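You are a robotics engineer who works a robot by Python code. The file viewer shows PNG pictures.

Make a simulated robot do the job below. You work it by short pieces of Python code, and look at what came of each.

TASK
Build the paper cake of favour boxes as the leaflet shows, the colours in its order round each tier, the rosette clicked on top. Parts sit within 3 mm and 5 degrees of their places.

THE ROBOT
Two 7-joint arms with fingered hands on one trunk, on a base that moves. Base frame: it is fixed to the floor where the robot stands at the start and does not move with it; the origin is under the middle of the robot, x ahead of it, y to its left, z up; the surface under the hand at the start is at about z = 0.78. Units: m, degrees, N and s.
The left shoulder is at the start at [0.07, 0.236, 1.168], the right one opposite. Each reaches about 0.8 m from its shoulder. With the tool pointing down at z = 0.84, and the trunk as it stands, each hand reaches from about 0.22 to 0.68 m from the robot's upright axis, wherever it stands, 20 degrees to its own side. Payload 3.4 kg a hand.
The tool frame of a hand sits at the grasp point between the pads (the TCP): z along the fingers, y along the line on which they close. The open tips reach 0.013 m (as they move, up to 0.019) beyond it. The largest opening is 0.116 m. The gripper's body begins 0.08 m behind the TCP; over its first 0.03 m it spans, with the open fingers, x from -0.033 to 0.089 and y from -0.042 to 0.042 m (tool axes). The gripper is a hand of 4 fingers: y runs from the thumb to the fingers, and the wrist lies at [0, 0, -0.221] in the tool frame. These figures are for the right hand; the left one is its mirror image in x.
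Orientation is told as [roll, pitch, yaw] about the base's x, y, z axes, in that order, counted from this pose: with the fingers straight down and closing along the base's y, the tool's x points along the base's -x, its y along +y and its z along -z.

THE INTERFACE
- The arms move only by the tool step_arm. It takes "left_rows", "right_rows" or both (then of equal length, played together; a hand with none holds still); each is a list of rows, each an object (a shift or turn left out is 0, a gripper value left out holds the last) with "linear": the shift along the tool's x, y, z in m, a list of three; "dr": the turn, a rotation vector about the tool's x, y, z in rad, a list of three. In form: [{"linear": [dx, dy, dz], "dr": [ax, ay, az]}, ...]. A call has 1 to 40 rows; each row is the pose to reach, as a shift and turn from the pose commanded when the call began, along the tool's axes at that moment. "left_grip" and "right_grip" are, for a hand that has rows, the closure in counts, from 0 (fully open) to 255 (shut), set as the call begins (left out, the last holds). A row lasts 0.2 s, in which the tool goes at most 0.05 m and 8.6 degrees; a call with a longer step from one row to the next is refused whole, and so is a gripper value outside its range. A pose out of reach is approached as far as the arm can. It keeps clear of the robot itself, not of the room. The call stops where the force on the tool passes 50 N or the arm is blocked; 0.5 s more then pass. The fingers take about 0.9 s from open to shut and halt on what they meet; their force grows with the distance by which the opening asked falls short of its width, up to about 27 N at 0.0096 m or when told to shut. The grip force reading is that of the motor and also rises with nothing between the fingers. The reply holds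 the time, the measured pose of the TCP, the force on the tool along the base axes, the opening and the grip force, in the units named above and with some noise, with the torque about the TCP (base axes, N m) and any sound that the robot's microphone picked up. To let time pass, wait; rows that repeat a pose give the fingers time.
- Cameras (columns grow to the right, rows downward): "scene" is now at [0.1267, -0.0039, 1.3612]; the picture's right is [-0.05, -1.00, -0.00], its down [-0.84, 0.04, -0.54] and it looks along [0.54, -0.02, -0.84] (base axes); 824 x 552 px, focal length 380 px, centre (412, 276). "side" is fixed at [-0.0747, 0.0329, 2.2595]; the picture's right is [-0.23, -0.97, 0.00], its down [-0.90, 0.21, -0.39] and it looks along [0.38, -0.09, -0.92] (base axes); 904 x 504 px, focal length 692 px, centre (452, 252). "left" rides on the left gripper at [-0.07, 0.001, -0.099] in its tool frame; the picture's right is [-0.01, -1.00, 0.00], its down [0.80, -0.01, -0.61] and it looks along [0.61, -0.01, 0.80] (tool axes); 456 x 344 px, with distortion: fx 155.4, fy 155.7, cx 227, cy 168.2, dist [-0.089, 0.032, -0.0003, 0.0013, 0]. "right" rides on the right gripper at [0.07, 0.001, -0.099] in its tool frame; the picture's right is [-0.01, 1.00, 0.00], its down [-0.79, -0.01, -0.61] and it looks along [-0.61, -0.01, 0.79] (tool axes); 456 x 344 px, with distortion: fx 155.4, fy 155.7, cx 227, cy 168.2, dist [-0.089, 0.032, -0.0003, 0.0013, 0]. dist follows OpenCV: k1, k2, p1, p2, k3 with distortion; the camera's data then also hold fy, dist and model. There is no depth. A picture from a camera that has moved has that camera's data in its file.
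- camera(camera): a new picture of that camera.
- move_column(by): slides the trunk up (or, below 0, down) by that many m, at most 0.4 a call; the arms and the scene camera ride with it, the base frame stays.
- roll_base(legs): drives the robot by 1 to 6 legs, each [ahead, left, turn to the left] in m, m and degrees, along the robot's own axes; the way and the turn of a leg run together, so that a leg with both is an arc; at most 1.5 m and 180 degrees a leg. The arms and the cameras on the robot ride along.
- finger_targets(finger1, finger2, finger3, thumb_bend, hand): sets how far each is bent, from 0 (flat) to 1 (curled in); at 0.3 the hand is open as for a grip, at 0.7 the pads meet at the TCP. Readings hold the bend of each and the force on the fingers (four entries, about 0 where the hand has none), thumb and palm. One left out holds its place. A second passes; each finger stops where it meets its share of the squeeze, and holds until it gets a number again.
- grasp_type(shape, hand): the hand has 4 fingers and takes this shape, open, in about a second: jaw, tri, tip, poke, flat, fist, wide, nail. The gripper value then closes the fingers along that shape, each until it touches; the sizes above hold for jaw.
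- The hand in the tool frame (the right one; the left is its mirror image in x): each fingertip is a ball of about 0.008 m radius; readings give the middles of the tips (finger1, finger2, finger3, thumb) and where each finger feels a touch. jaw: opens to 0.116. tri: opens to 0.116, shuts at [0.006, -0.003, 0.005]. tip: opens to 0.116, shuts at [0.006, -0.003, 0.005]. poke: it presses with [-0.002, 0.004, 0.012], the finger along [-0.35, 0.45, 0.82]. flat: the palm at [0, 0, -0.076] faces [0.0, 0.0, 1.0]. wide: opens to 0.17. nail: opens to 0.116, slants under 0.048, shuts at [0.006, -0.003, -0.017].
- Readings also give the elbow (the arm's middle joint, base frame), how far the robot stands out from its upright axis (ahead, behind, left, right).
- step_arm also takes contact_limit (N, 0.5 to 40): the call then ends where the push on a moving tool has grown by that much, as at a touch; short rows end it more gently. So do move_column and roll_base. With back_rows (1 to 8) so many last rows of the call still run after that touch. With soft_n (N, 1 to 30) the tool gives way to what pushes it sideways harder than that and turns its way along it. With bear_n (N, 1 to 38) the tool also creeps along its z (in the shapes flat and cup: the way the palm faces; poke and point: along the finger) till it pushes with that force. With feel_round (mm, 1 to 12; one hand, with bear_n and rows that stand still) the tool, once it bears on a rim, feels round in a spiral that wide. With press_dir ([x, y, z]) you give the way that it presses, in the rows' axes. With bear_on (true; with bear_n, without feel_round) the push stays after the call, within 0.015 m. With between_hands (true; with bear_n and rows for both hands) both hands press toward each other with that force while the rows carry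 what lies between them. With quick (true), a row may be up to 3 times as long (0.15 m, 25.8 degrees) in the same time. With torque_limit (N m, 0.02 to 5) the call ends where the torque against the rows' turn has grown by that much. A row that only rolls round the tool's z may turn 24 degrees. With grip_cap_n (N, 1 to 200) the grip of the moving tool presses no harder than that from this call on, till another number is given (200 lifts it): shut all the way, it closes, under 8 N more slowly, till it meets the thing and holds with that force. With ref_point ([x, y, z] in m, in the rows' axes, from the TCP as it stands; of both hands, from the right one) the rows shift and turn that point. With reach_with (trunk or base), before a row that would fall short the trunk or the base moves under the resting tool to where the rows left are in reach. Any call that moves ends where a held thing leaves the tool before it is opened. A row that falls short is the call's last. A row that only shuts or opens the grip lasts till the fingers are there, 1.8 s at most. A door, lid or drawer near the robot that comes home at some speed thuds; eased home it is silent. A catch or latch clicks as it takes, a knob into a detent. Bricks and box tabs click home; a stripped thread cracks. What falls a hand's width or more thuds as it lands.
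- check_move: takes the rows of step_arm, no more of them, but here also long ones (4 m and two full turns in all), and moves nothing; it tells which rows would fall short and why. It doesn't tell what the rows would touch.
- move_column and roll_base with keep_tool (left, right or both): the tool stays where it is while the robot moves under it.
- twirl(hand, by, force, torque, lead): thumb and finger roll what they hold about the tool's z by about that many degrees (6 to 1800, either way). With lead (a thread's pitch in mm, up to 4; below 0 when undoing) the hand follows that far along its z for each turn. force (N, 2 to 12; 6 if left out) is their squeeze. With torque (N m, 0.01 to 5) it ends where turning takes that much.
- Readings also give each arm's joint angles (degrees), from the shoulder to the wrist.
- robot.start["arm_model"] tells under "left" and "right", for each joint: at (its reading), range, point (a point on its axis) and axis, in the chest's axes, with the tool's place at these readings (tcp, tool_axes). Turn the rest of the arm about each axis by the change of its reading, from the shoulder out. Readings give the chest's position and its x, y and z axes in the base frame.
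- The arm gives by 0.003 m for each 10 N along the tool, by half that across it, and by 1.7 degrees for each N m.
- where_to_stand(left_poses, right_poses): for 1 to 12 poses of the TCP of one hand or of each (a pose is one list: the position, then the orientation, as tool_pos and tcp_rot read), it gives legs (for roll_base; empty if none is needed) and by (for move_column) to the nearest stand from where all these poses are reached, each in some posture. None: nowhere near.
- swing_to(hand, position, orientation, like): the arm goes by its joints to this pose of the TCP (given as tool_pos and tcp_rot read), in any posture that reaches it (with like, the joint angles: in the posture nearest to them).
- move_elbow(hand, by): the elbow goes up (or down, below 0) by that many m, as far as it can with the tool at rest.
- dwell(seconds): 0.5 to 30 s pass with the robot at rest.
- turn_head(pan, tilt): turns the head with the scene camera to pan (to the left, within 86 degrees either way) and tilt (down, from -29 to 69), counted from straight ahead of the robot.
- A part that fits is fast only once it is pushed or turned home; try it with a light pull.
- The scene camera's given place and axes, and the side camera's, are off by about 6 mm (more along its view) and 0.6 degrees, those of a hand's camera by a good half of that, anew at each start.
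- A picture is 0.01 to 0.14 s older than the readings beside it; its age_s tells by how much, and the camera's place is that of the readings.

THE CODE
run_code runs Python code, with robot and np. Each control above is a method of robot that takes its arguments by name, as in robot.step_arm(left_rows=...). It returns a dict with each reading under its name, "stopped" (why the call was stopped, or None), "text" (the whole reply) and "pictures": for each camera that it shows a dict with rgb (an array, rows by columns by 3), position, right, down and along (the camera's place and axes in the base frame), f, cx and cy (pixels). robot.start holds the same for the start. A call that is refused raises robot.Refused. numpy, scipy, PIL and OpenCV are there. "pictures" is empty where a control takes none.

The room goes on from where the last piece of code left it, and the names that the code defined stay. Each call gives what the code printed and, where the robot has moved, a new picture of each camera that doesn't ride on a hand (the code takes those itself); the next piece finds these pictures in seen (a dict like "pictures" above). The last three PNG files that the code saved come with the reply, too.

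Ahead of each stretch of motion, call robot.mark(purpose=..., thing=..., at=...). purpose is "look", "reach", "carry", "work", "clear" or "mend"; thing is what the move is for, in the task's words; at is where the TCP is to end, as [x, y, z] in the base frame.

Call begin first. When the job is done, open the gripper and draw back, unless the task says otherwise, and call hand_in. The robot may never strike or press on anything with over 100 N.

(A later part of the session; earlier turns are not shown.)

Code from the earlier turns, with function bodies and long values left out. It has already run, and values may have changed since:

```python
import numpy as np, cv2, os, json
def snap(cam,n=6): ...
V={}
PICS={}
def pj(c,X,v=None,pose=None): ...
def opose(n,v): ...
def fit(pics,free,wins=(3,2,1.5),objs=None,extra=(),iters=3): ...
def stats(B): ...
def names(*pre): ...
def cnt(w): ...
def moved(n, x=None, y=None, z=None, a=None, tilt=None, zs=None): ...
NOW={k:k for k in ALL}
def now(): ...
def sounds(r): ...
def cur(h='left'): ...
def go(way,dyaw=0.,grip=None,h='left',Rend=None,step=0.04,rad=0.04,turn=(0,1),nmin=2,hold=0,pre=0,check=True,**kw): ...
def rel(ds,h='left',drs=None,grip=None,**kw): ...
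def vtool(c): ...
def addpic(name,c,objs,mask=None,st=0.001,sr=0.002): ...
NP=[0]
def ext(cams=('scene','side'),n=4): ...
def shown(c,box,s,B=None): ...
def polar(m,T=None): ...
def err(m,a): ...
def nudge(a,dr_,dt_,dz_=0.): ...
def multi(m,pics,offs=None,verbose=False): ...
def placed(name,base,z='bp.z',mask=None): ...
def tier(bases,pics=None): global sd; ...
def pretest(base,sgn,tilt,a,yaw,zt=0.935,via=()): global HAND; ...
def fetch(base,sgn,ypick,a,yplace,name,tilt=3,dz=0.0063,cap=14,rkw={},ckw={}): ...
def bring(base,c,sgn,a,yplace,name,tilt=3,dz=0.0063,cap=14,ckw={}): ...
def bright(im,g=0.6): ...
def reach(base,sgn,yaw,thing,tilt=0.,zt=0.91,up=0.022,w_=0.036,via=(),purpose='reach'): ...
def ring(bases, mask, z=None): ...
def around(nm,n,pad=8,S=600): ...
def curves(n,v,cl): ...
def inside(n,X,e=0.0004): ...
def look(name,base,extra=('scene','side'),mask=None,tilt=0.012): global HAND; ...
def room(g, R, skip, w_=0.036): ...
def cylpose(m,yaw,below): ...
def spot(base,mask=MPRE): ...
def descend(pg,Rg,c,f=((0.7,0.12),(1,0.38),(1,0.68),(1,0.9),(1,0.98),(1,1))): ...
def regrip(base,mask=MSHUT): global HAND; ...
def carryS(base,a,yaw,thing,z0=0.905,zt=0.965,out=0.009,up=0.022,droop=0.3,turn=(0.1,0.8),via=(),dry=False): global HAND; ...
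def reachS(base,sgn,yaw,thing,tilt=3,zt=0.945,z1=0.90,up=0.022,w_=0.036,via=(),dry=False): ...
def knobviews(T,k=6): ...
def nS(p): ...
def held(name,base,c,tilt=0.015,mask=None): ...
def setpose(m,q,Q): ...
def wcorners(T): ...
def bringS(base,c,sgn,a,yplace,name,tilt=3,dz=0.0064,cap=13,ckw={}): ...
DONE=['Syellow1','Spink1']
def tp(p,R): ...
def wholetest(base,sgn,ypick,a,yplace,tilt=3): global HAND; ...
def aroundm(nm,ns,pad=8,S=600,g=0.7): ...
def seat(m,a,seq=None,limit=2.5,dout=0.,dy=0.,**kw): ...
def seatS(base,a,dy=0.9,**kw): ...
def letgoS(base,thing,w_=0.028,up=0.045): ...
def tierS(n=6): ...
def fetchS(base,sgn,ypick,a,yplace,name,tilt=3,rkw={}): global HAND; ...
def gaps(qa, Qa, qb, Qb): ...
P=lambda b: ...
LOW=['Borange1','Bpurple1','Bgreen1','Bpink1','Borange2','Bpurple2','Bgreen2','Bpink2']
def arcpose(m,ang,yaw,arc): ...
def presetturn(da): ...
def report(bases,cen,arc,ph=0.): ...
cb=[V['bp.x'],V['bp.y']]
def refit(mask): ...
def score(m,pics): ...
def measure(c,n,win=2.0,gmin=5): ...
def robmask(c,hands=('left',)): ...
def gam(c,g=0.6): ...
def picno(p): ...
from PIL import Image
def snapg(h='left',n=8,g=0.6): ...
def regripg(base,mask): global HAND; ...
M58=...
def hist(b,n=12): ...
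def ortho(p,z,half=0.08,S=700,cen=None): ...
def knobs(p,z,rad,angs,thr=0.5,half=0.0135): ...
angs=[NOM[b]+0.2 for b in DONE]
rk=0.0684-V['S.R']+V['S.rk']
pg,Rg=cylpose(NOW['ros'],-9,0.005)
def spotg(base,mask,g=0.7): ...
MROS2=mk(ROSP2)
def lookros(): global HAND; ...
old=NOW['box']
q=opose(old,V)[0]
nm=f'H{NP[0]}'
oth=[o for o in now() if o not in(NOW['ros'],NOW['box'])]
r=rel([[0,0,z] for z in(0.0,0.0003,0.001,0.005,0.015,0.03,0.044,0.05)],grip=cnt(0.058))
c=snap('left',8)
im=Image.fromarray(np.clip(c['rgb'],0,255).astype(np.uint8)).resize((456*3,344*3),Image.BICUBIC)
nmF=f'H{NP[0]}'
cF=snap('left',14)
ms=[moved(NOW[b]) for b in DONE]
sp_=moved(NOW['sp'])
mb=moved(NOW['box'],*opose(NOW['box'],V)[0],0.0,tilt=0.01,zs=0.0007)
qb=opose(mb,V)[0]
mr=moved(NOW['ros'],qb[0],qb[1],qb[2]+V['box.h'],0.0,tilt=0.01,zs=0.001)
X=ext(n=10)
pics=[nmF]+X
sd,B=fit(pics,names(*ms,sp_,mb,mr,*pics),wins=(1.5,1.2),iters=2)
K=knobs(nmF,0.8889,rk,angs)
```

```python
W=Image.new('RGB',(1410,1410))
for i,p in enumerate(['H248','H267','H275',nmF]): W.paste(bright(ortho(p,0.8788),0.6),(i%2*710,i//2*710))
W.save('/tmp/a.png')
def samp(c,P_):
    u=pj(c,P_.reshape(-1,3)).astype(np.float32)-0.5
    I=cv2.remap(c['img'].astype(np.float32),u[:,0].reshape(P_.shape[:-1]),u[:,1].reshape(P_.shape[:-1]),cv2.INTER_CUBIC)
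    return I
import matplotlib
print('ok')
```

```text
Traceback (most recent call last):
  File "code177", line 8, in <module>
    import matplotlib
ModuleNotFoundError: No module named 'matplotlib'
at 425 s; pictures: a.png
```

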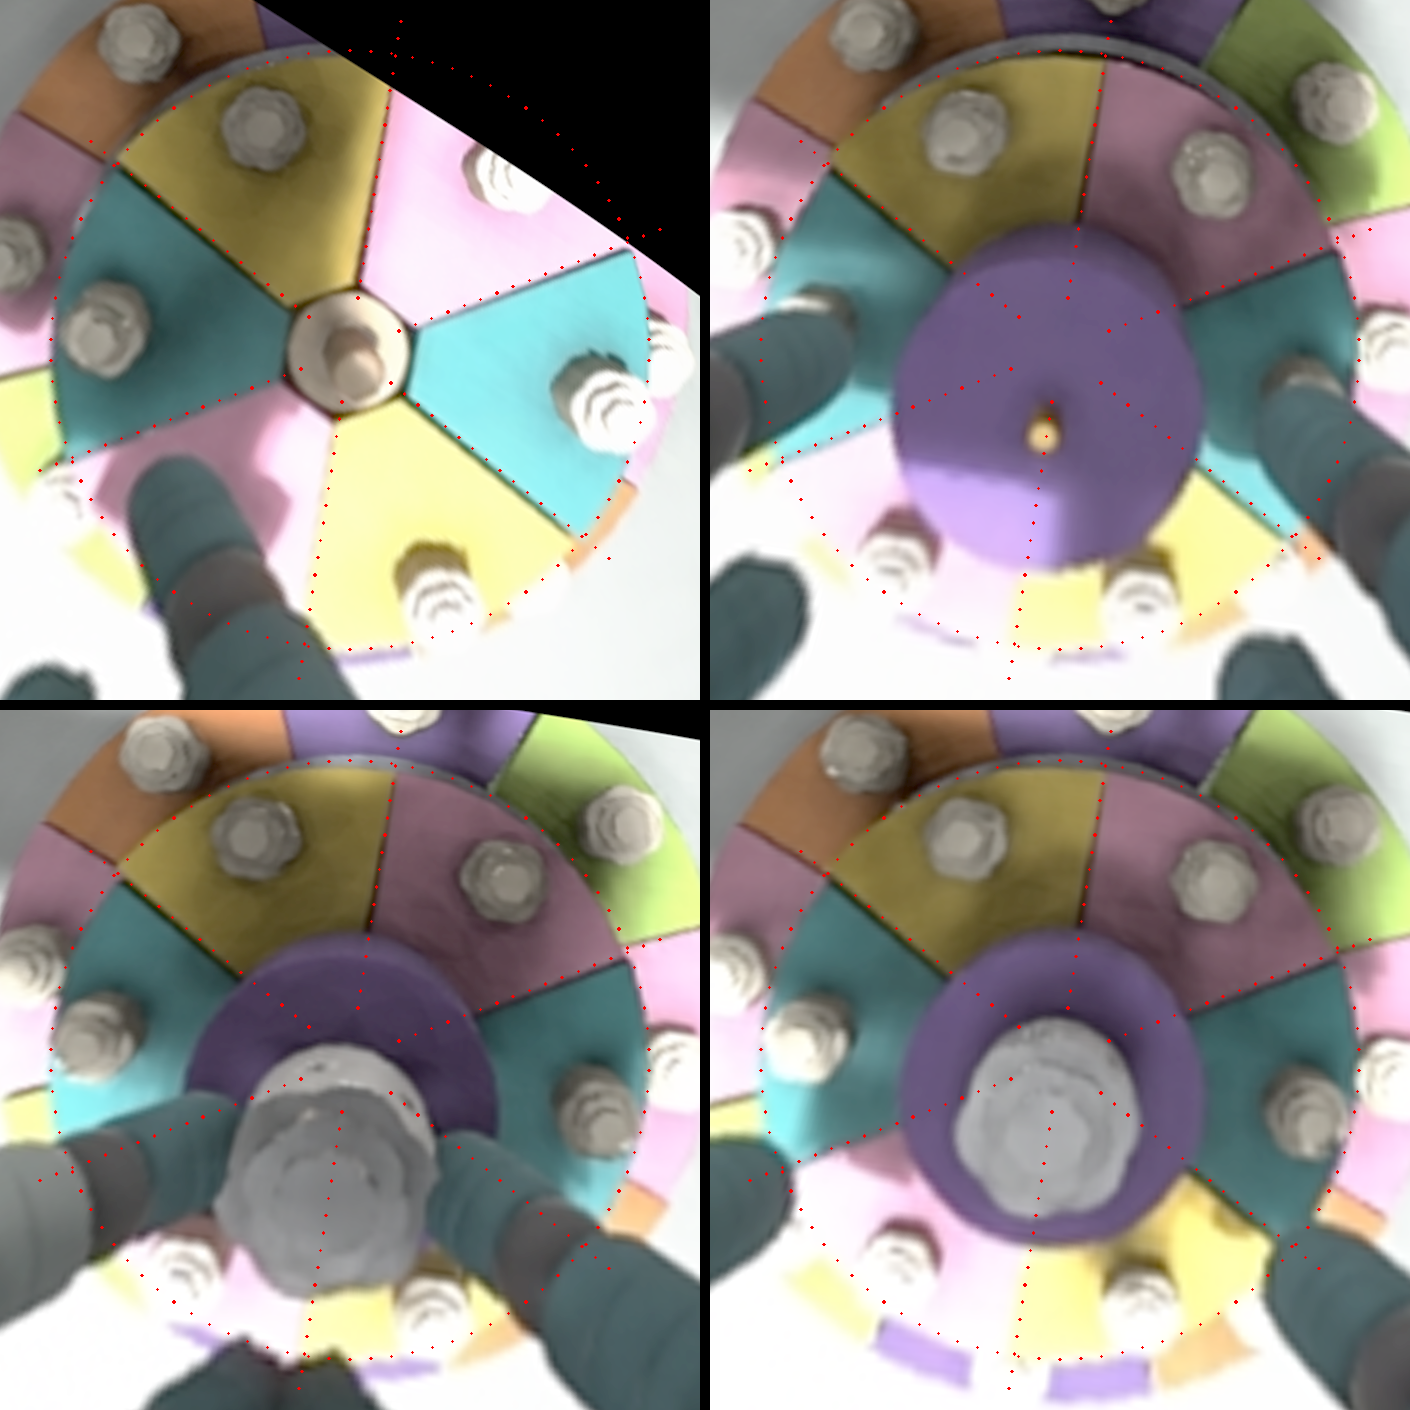

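```python
end=[0.48,-0.11,1.0]
robot.mark(purpose='clear',thing='paper cake',at=end)
r=go([[0.469,-0.355,0.995],end],Rend=Rg,grip=0,rad=0.03,step=0.04)
print(sounds(r))
X=ext(n=12)
ms=[moved(NOW[b]) for b in DONE];ml=[moved(NOW[b]) for b in LOW];sp_=moved(NOW['sp'])
mb=moved(NOW['box'],*opose(NOW['box'],V)[0],0.0,tilt=0.02,zs=0.001);mr=moved(NOW['ros'],*opose(NOW['ros'],V)[0],0.0,tilt=0.02,zs=0.001)
for p in X+[nmF]: PICS[p]['objs']=now()
fit(X,names(*X),wins=(3,2,1.5),iters=2)
sd,B=fit(X+[nmF],names(*ms,*ml,sp_,mb,mr,nmF,*X),wins=(1.5,1.2),iters=2);print(stats(B))
for n in(sp_,mb,mr): print(n,(opose(n,V)[0][:2]-cb)*1000,round(opose(n,V)[0][2],4),np.degrees([V.get(n+'.tx',0),V.get(n+'.ty',0)]))
report(DONE,cb,0.0684,0.2)
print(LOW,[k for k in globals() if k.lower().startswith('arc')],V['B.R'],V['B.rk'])
for m in ml: print(polar(m))
A=Image.fromarray(PICS[X[0]]['rgb']).crop((215,65,465,375)).resize((1000,1240),Image.LANCZOS);A.save('/tmp/a.png')
A=Image.fromarray(PICS[X[1]]['rgb']).crop((495,55,715,295)).resize((1100,1200),Image.LANCZOS);A.save('/tmp/b.png')
```

```text
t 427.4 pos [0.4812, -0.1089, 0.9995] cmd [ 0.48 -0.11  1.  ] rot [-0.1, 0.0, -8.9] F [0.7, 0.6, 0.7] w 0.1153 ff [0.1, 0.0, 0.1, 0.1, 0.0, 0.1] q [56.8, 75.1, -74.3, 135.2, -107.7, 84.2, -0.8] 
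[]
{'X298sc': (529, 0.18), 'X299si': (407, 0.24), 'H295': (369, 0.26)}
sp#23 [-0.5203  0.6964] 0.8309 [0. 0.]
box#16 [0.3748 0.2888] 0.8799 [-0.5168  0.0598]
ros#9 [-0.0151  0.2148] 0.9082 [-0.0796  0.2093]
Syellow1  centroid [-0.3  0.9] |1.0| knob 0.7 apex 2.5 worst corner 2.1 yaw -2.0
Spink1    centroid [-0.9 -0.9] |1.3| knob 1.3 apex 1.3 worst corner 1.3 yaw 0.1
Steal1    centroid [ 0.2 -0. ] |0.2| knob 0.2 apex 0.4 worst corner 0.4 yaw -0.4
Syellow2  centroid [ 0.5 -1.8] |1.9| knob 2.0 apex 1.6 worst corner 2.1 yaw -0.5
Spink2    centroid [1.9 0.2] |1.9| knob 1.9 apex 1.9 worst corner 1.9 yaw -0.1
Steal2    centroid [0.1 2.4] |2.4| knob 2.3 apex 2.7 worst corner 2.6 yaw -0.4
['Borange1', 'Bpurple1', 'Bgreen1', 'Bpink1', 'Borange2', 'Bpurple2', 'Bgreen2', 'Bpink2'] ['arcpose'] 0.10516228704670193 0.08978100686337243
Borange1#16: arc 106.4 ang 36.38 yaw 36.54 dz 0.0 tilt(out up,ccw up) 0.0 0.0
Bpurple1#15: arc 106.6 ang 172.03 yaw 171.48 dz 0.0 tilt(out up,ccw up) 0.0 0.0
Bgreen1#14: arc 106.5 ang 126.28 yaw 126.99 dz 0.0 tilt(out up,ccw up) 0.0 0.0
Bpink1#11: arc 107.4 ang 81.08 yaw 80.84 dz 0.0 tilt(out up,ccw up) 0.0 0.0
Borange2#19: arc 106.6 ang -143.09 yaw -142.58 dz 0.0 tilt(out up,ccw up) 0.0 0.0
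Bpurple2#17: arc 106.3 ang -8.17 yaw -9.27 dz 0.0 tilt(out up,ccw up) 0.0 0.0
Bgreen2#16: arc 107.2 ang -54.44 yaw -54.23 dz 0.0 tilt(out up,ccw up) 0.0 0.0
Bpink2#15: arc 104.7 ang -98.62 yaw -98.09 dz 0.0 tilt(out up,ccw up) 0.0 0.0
at 427 s; pictures: scene, side, a.png, b.png
```

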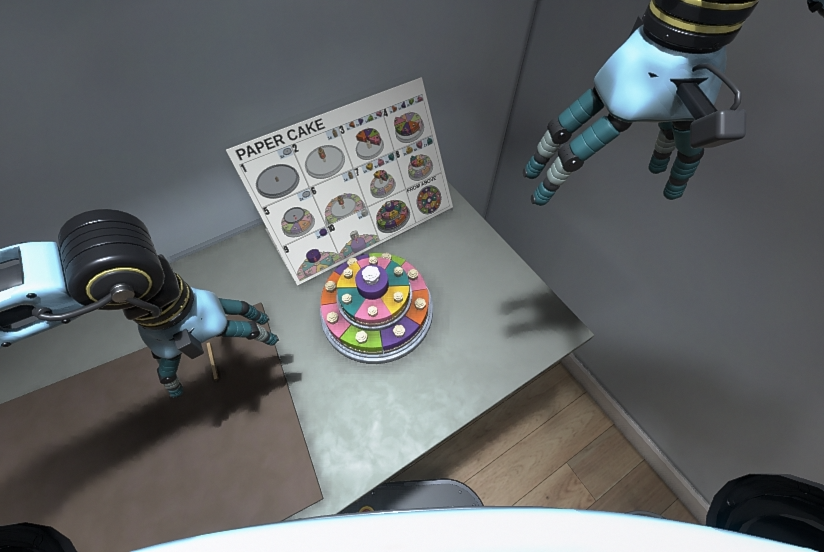

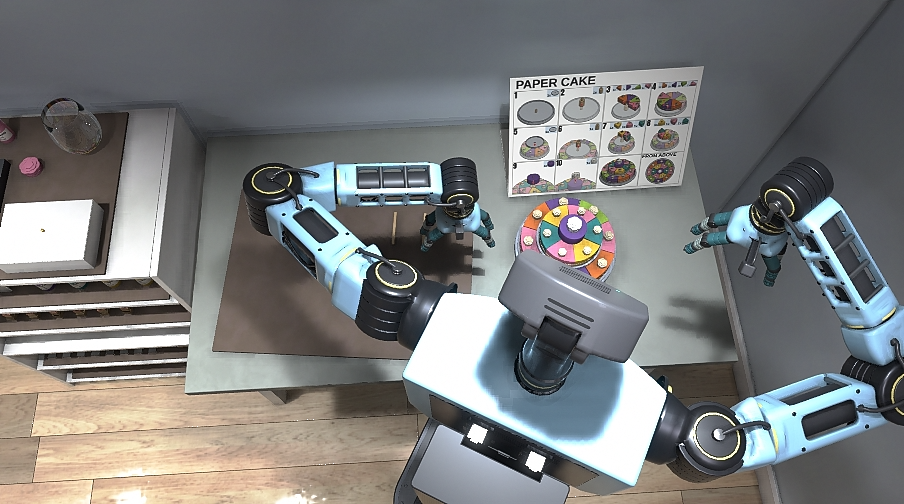

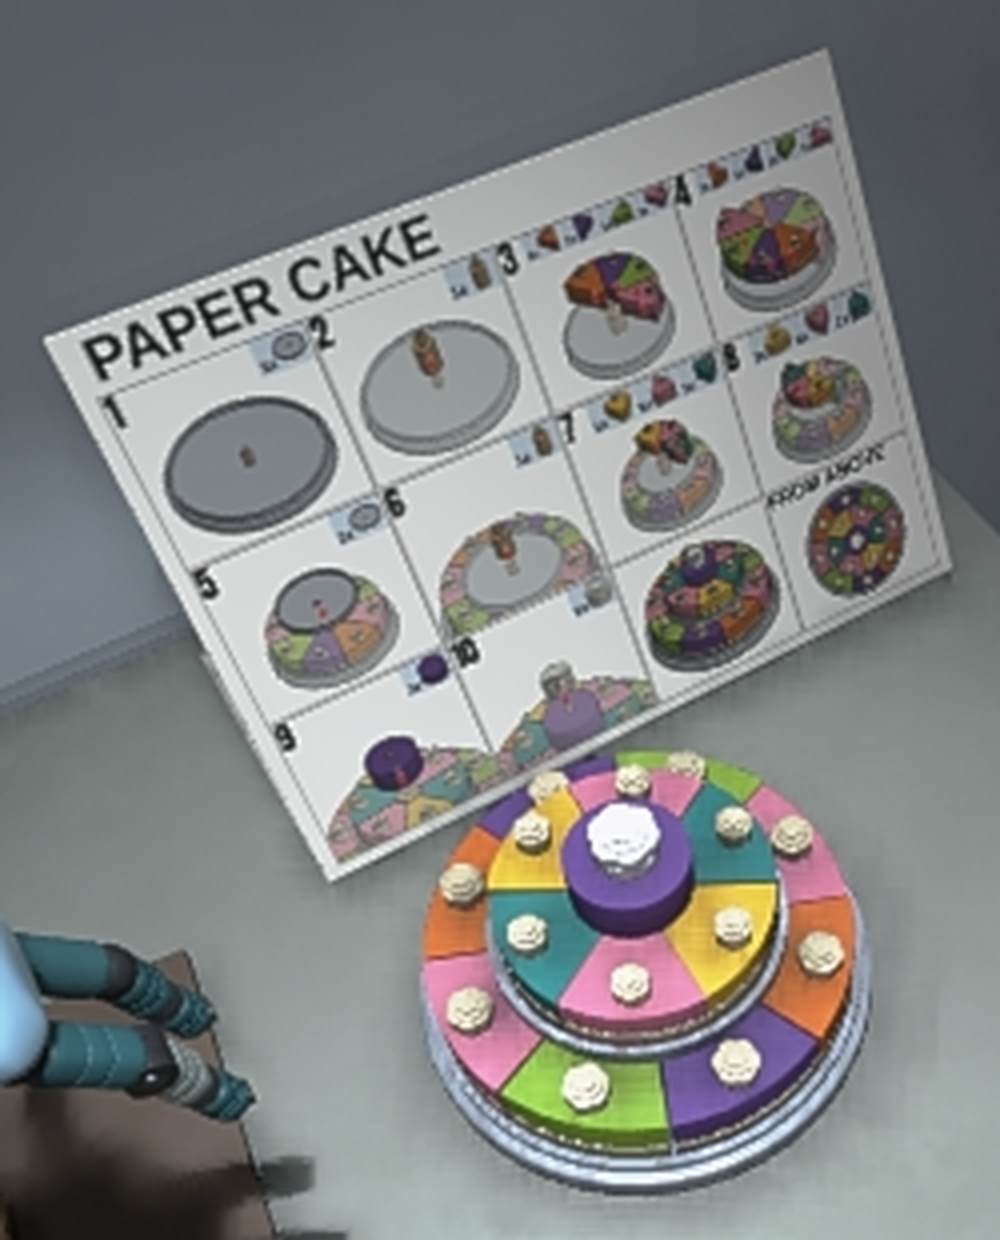

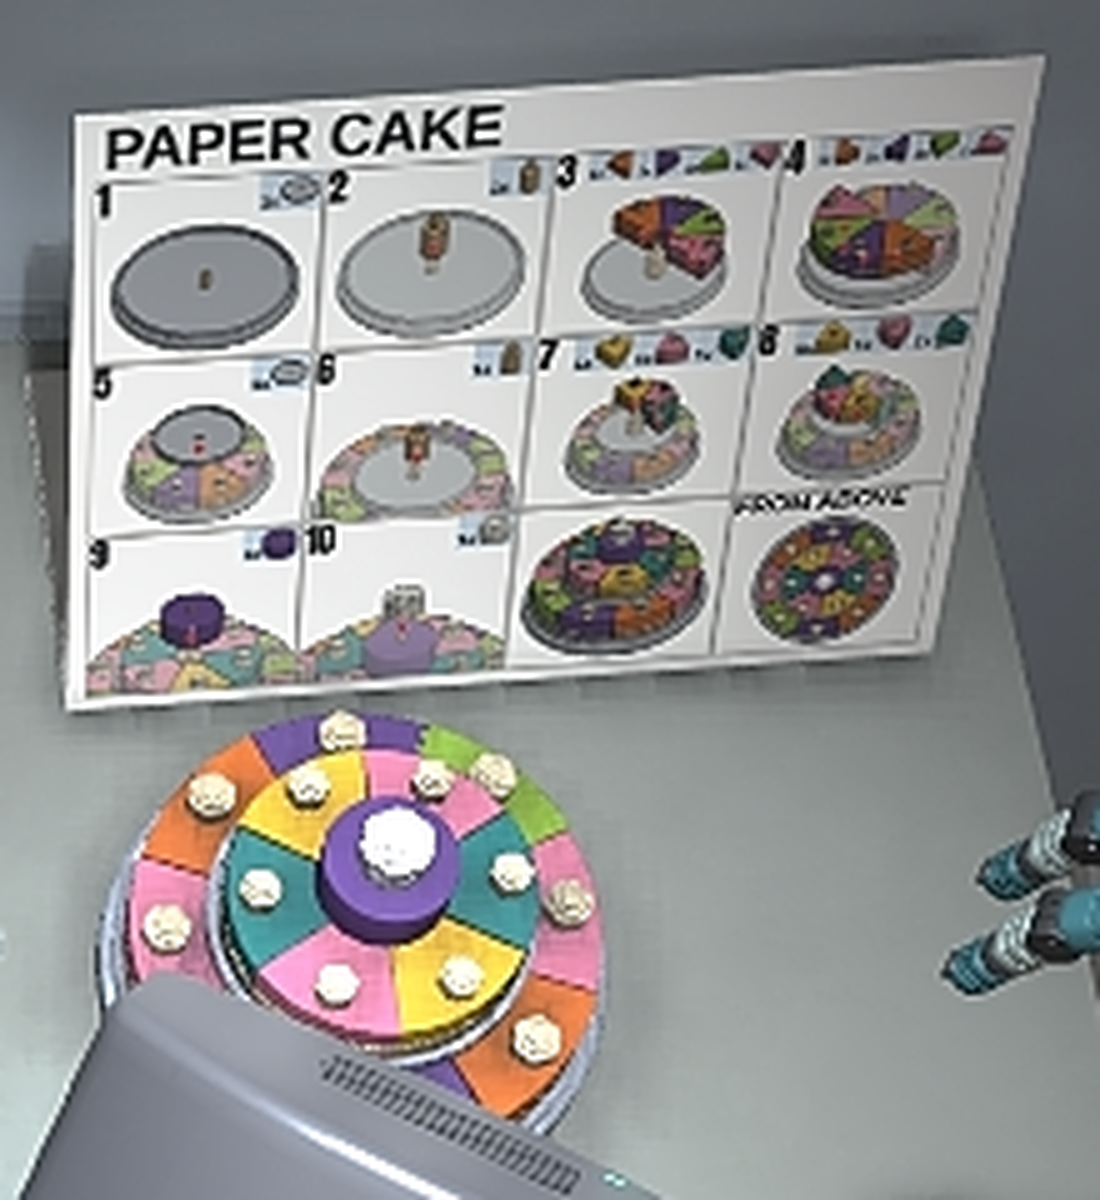

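Request:
hand_in()

```text
Handed in.
```

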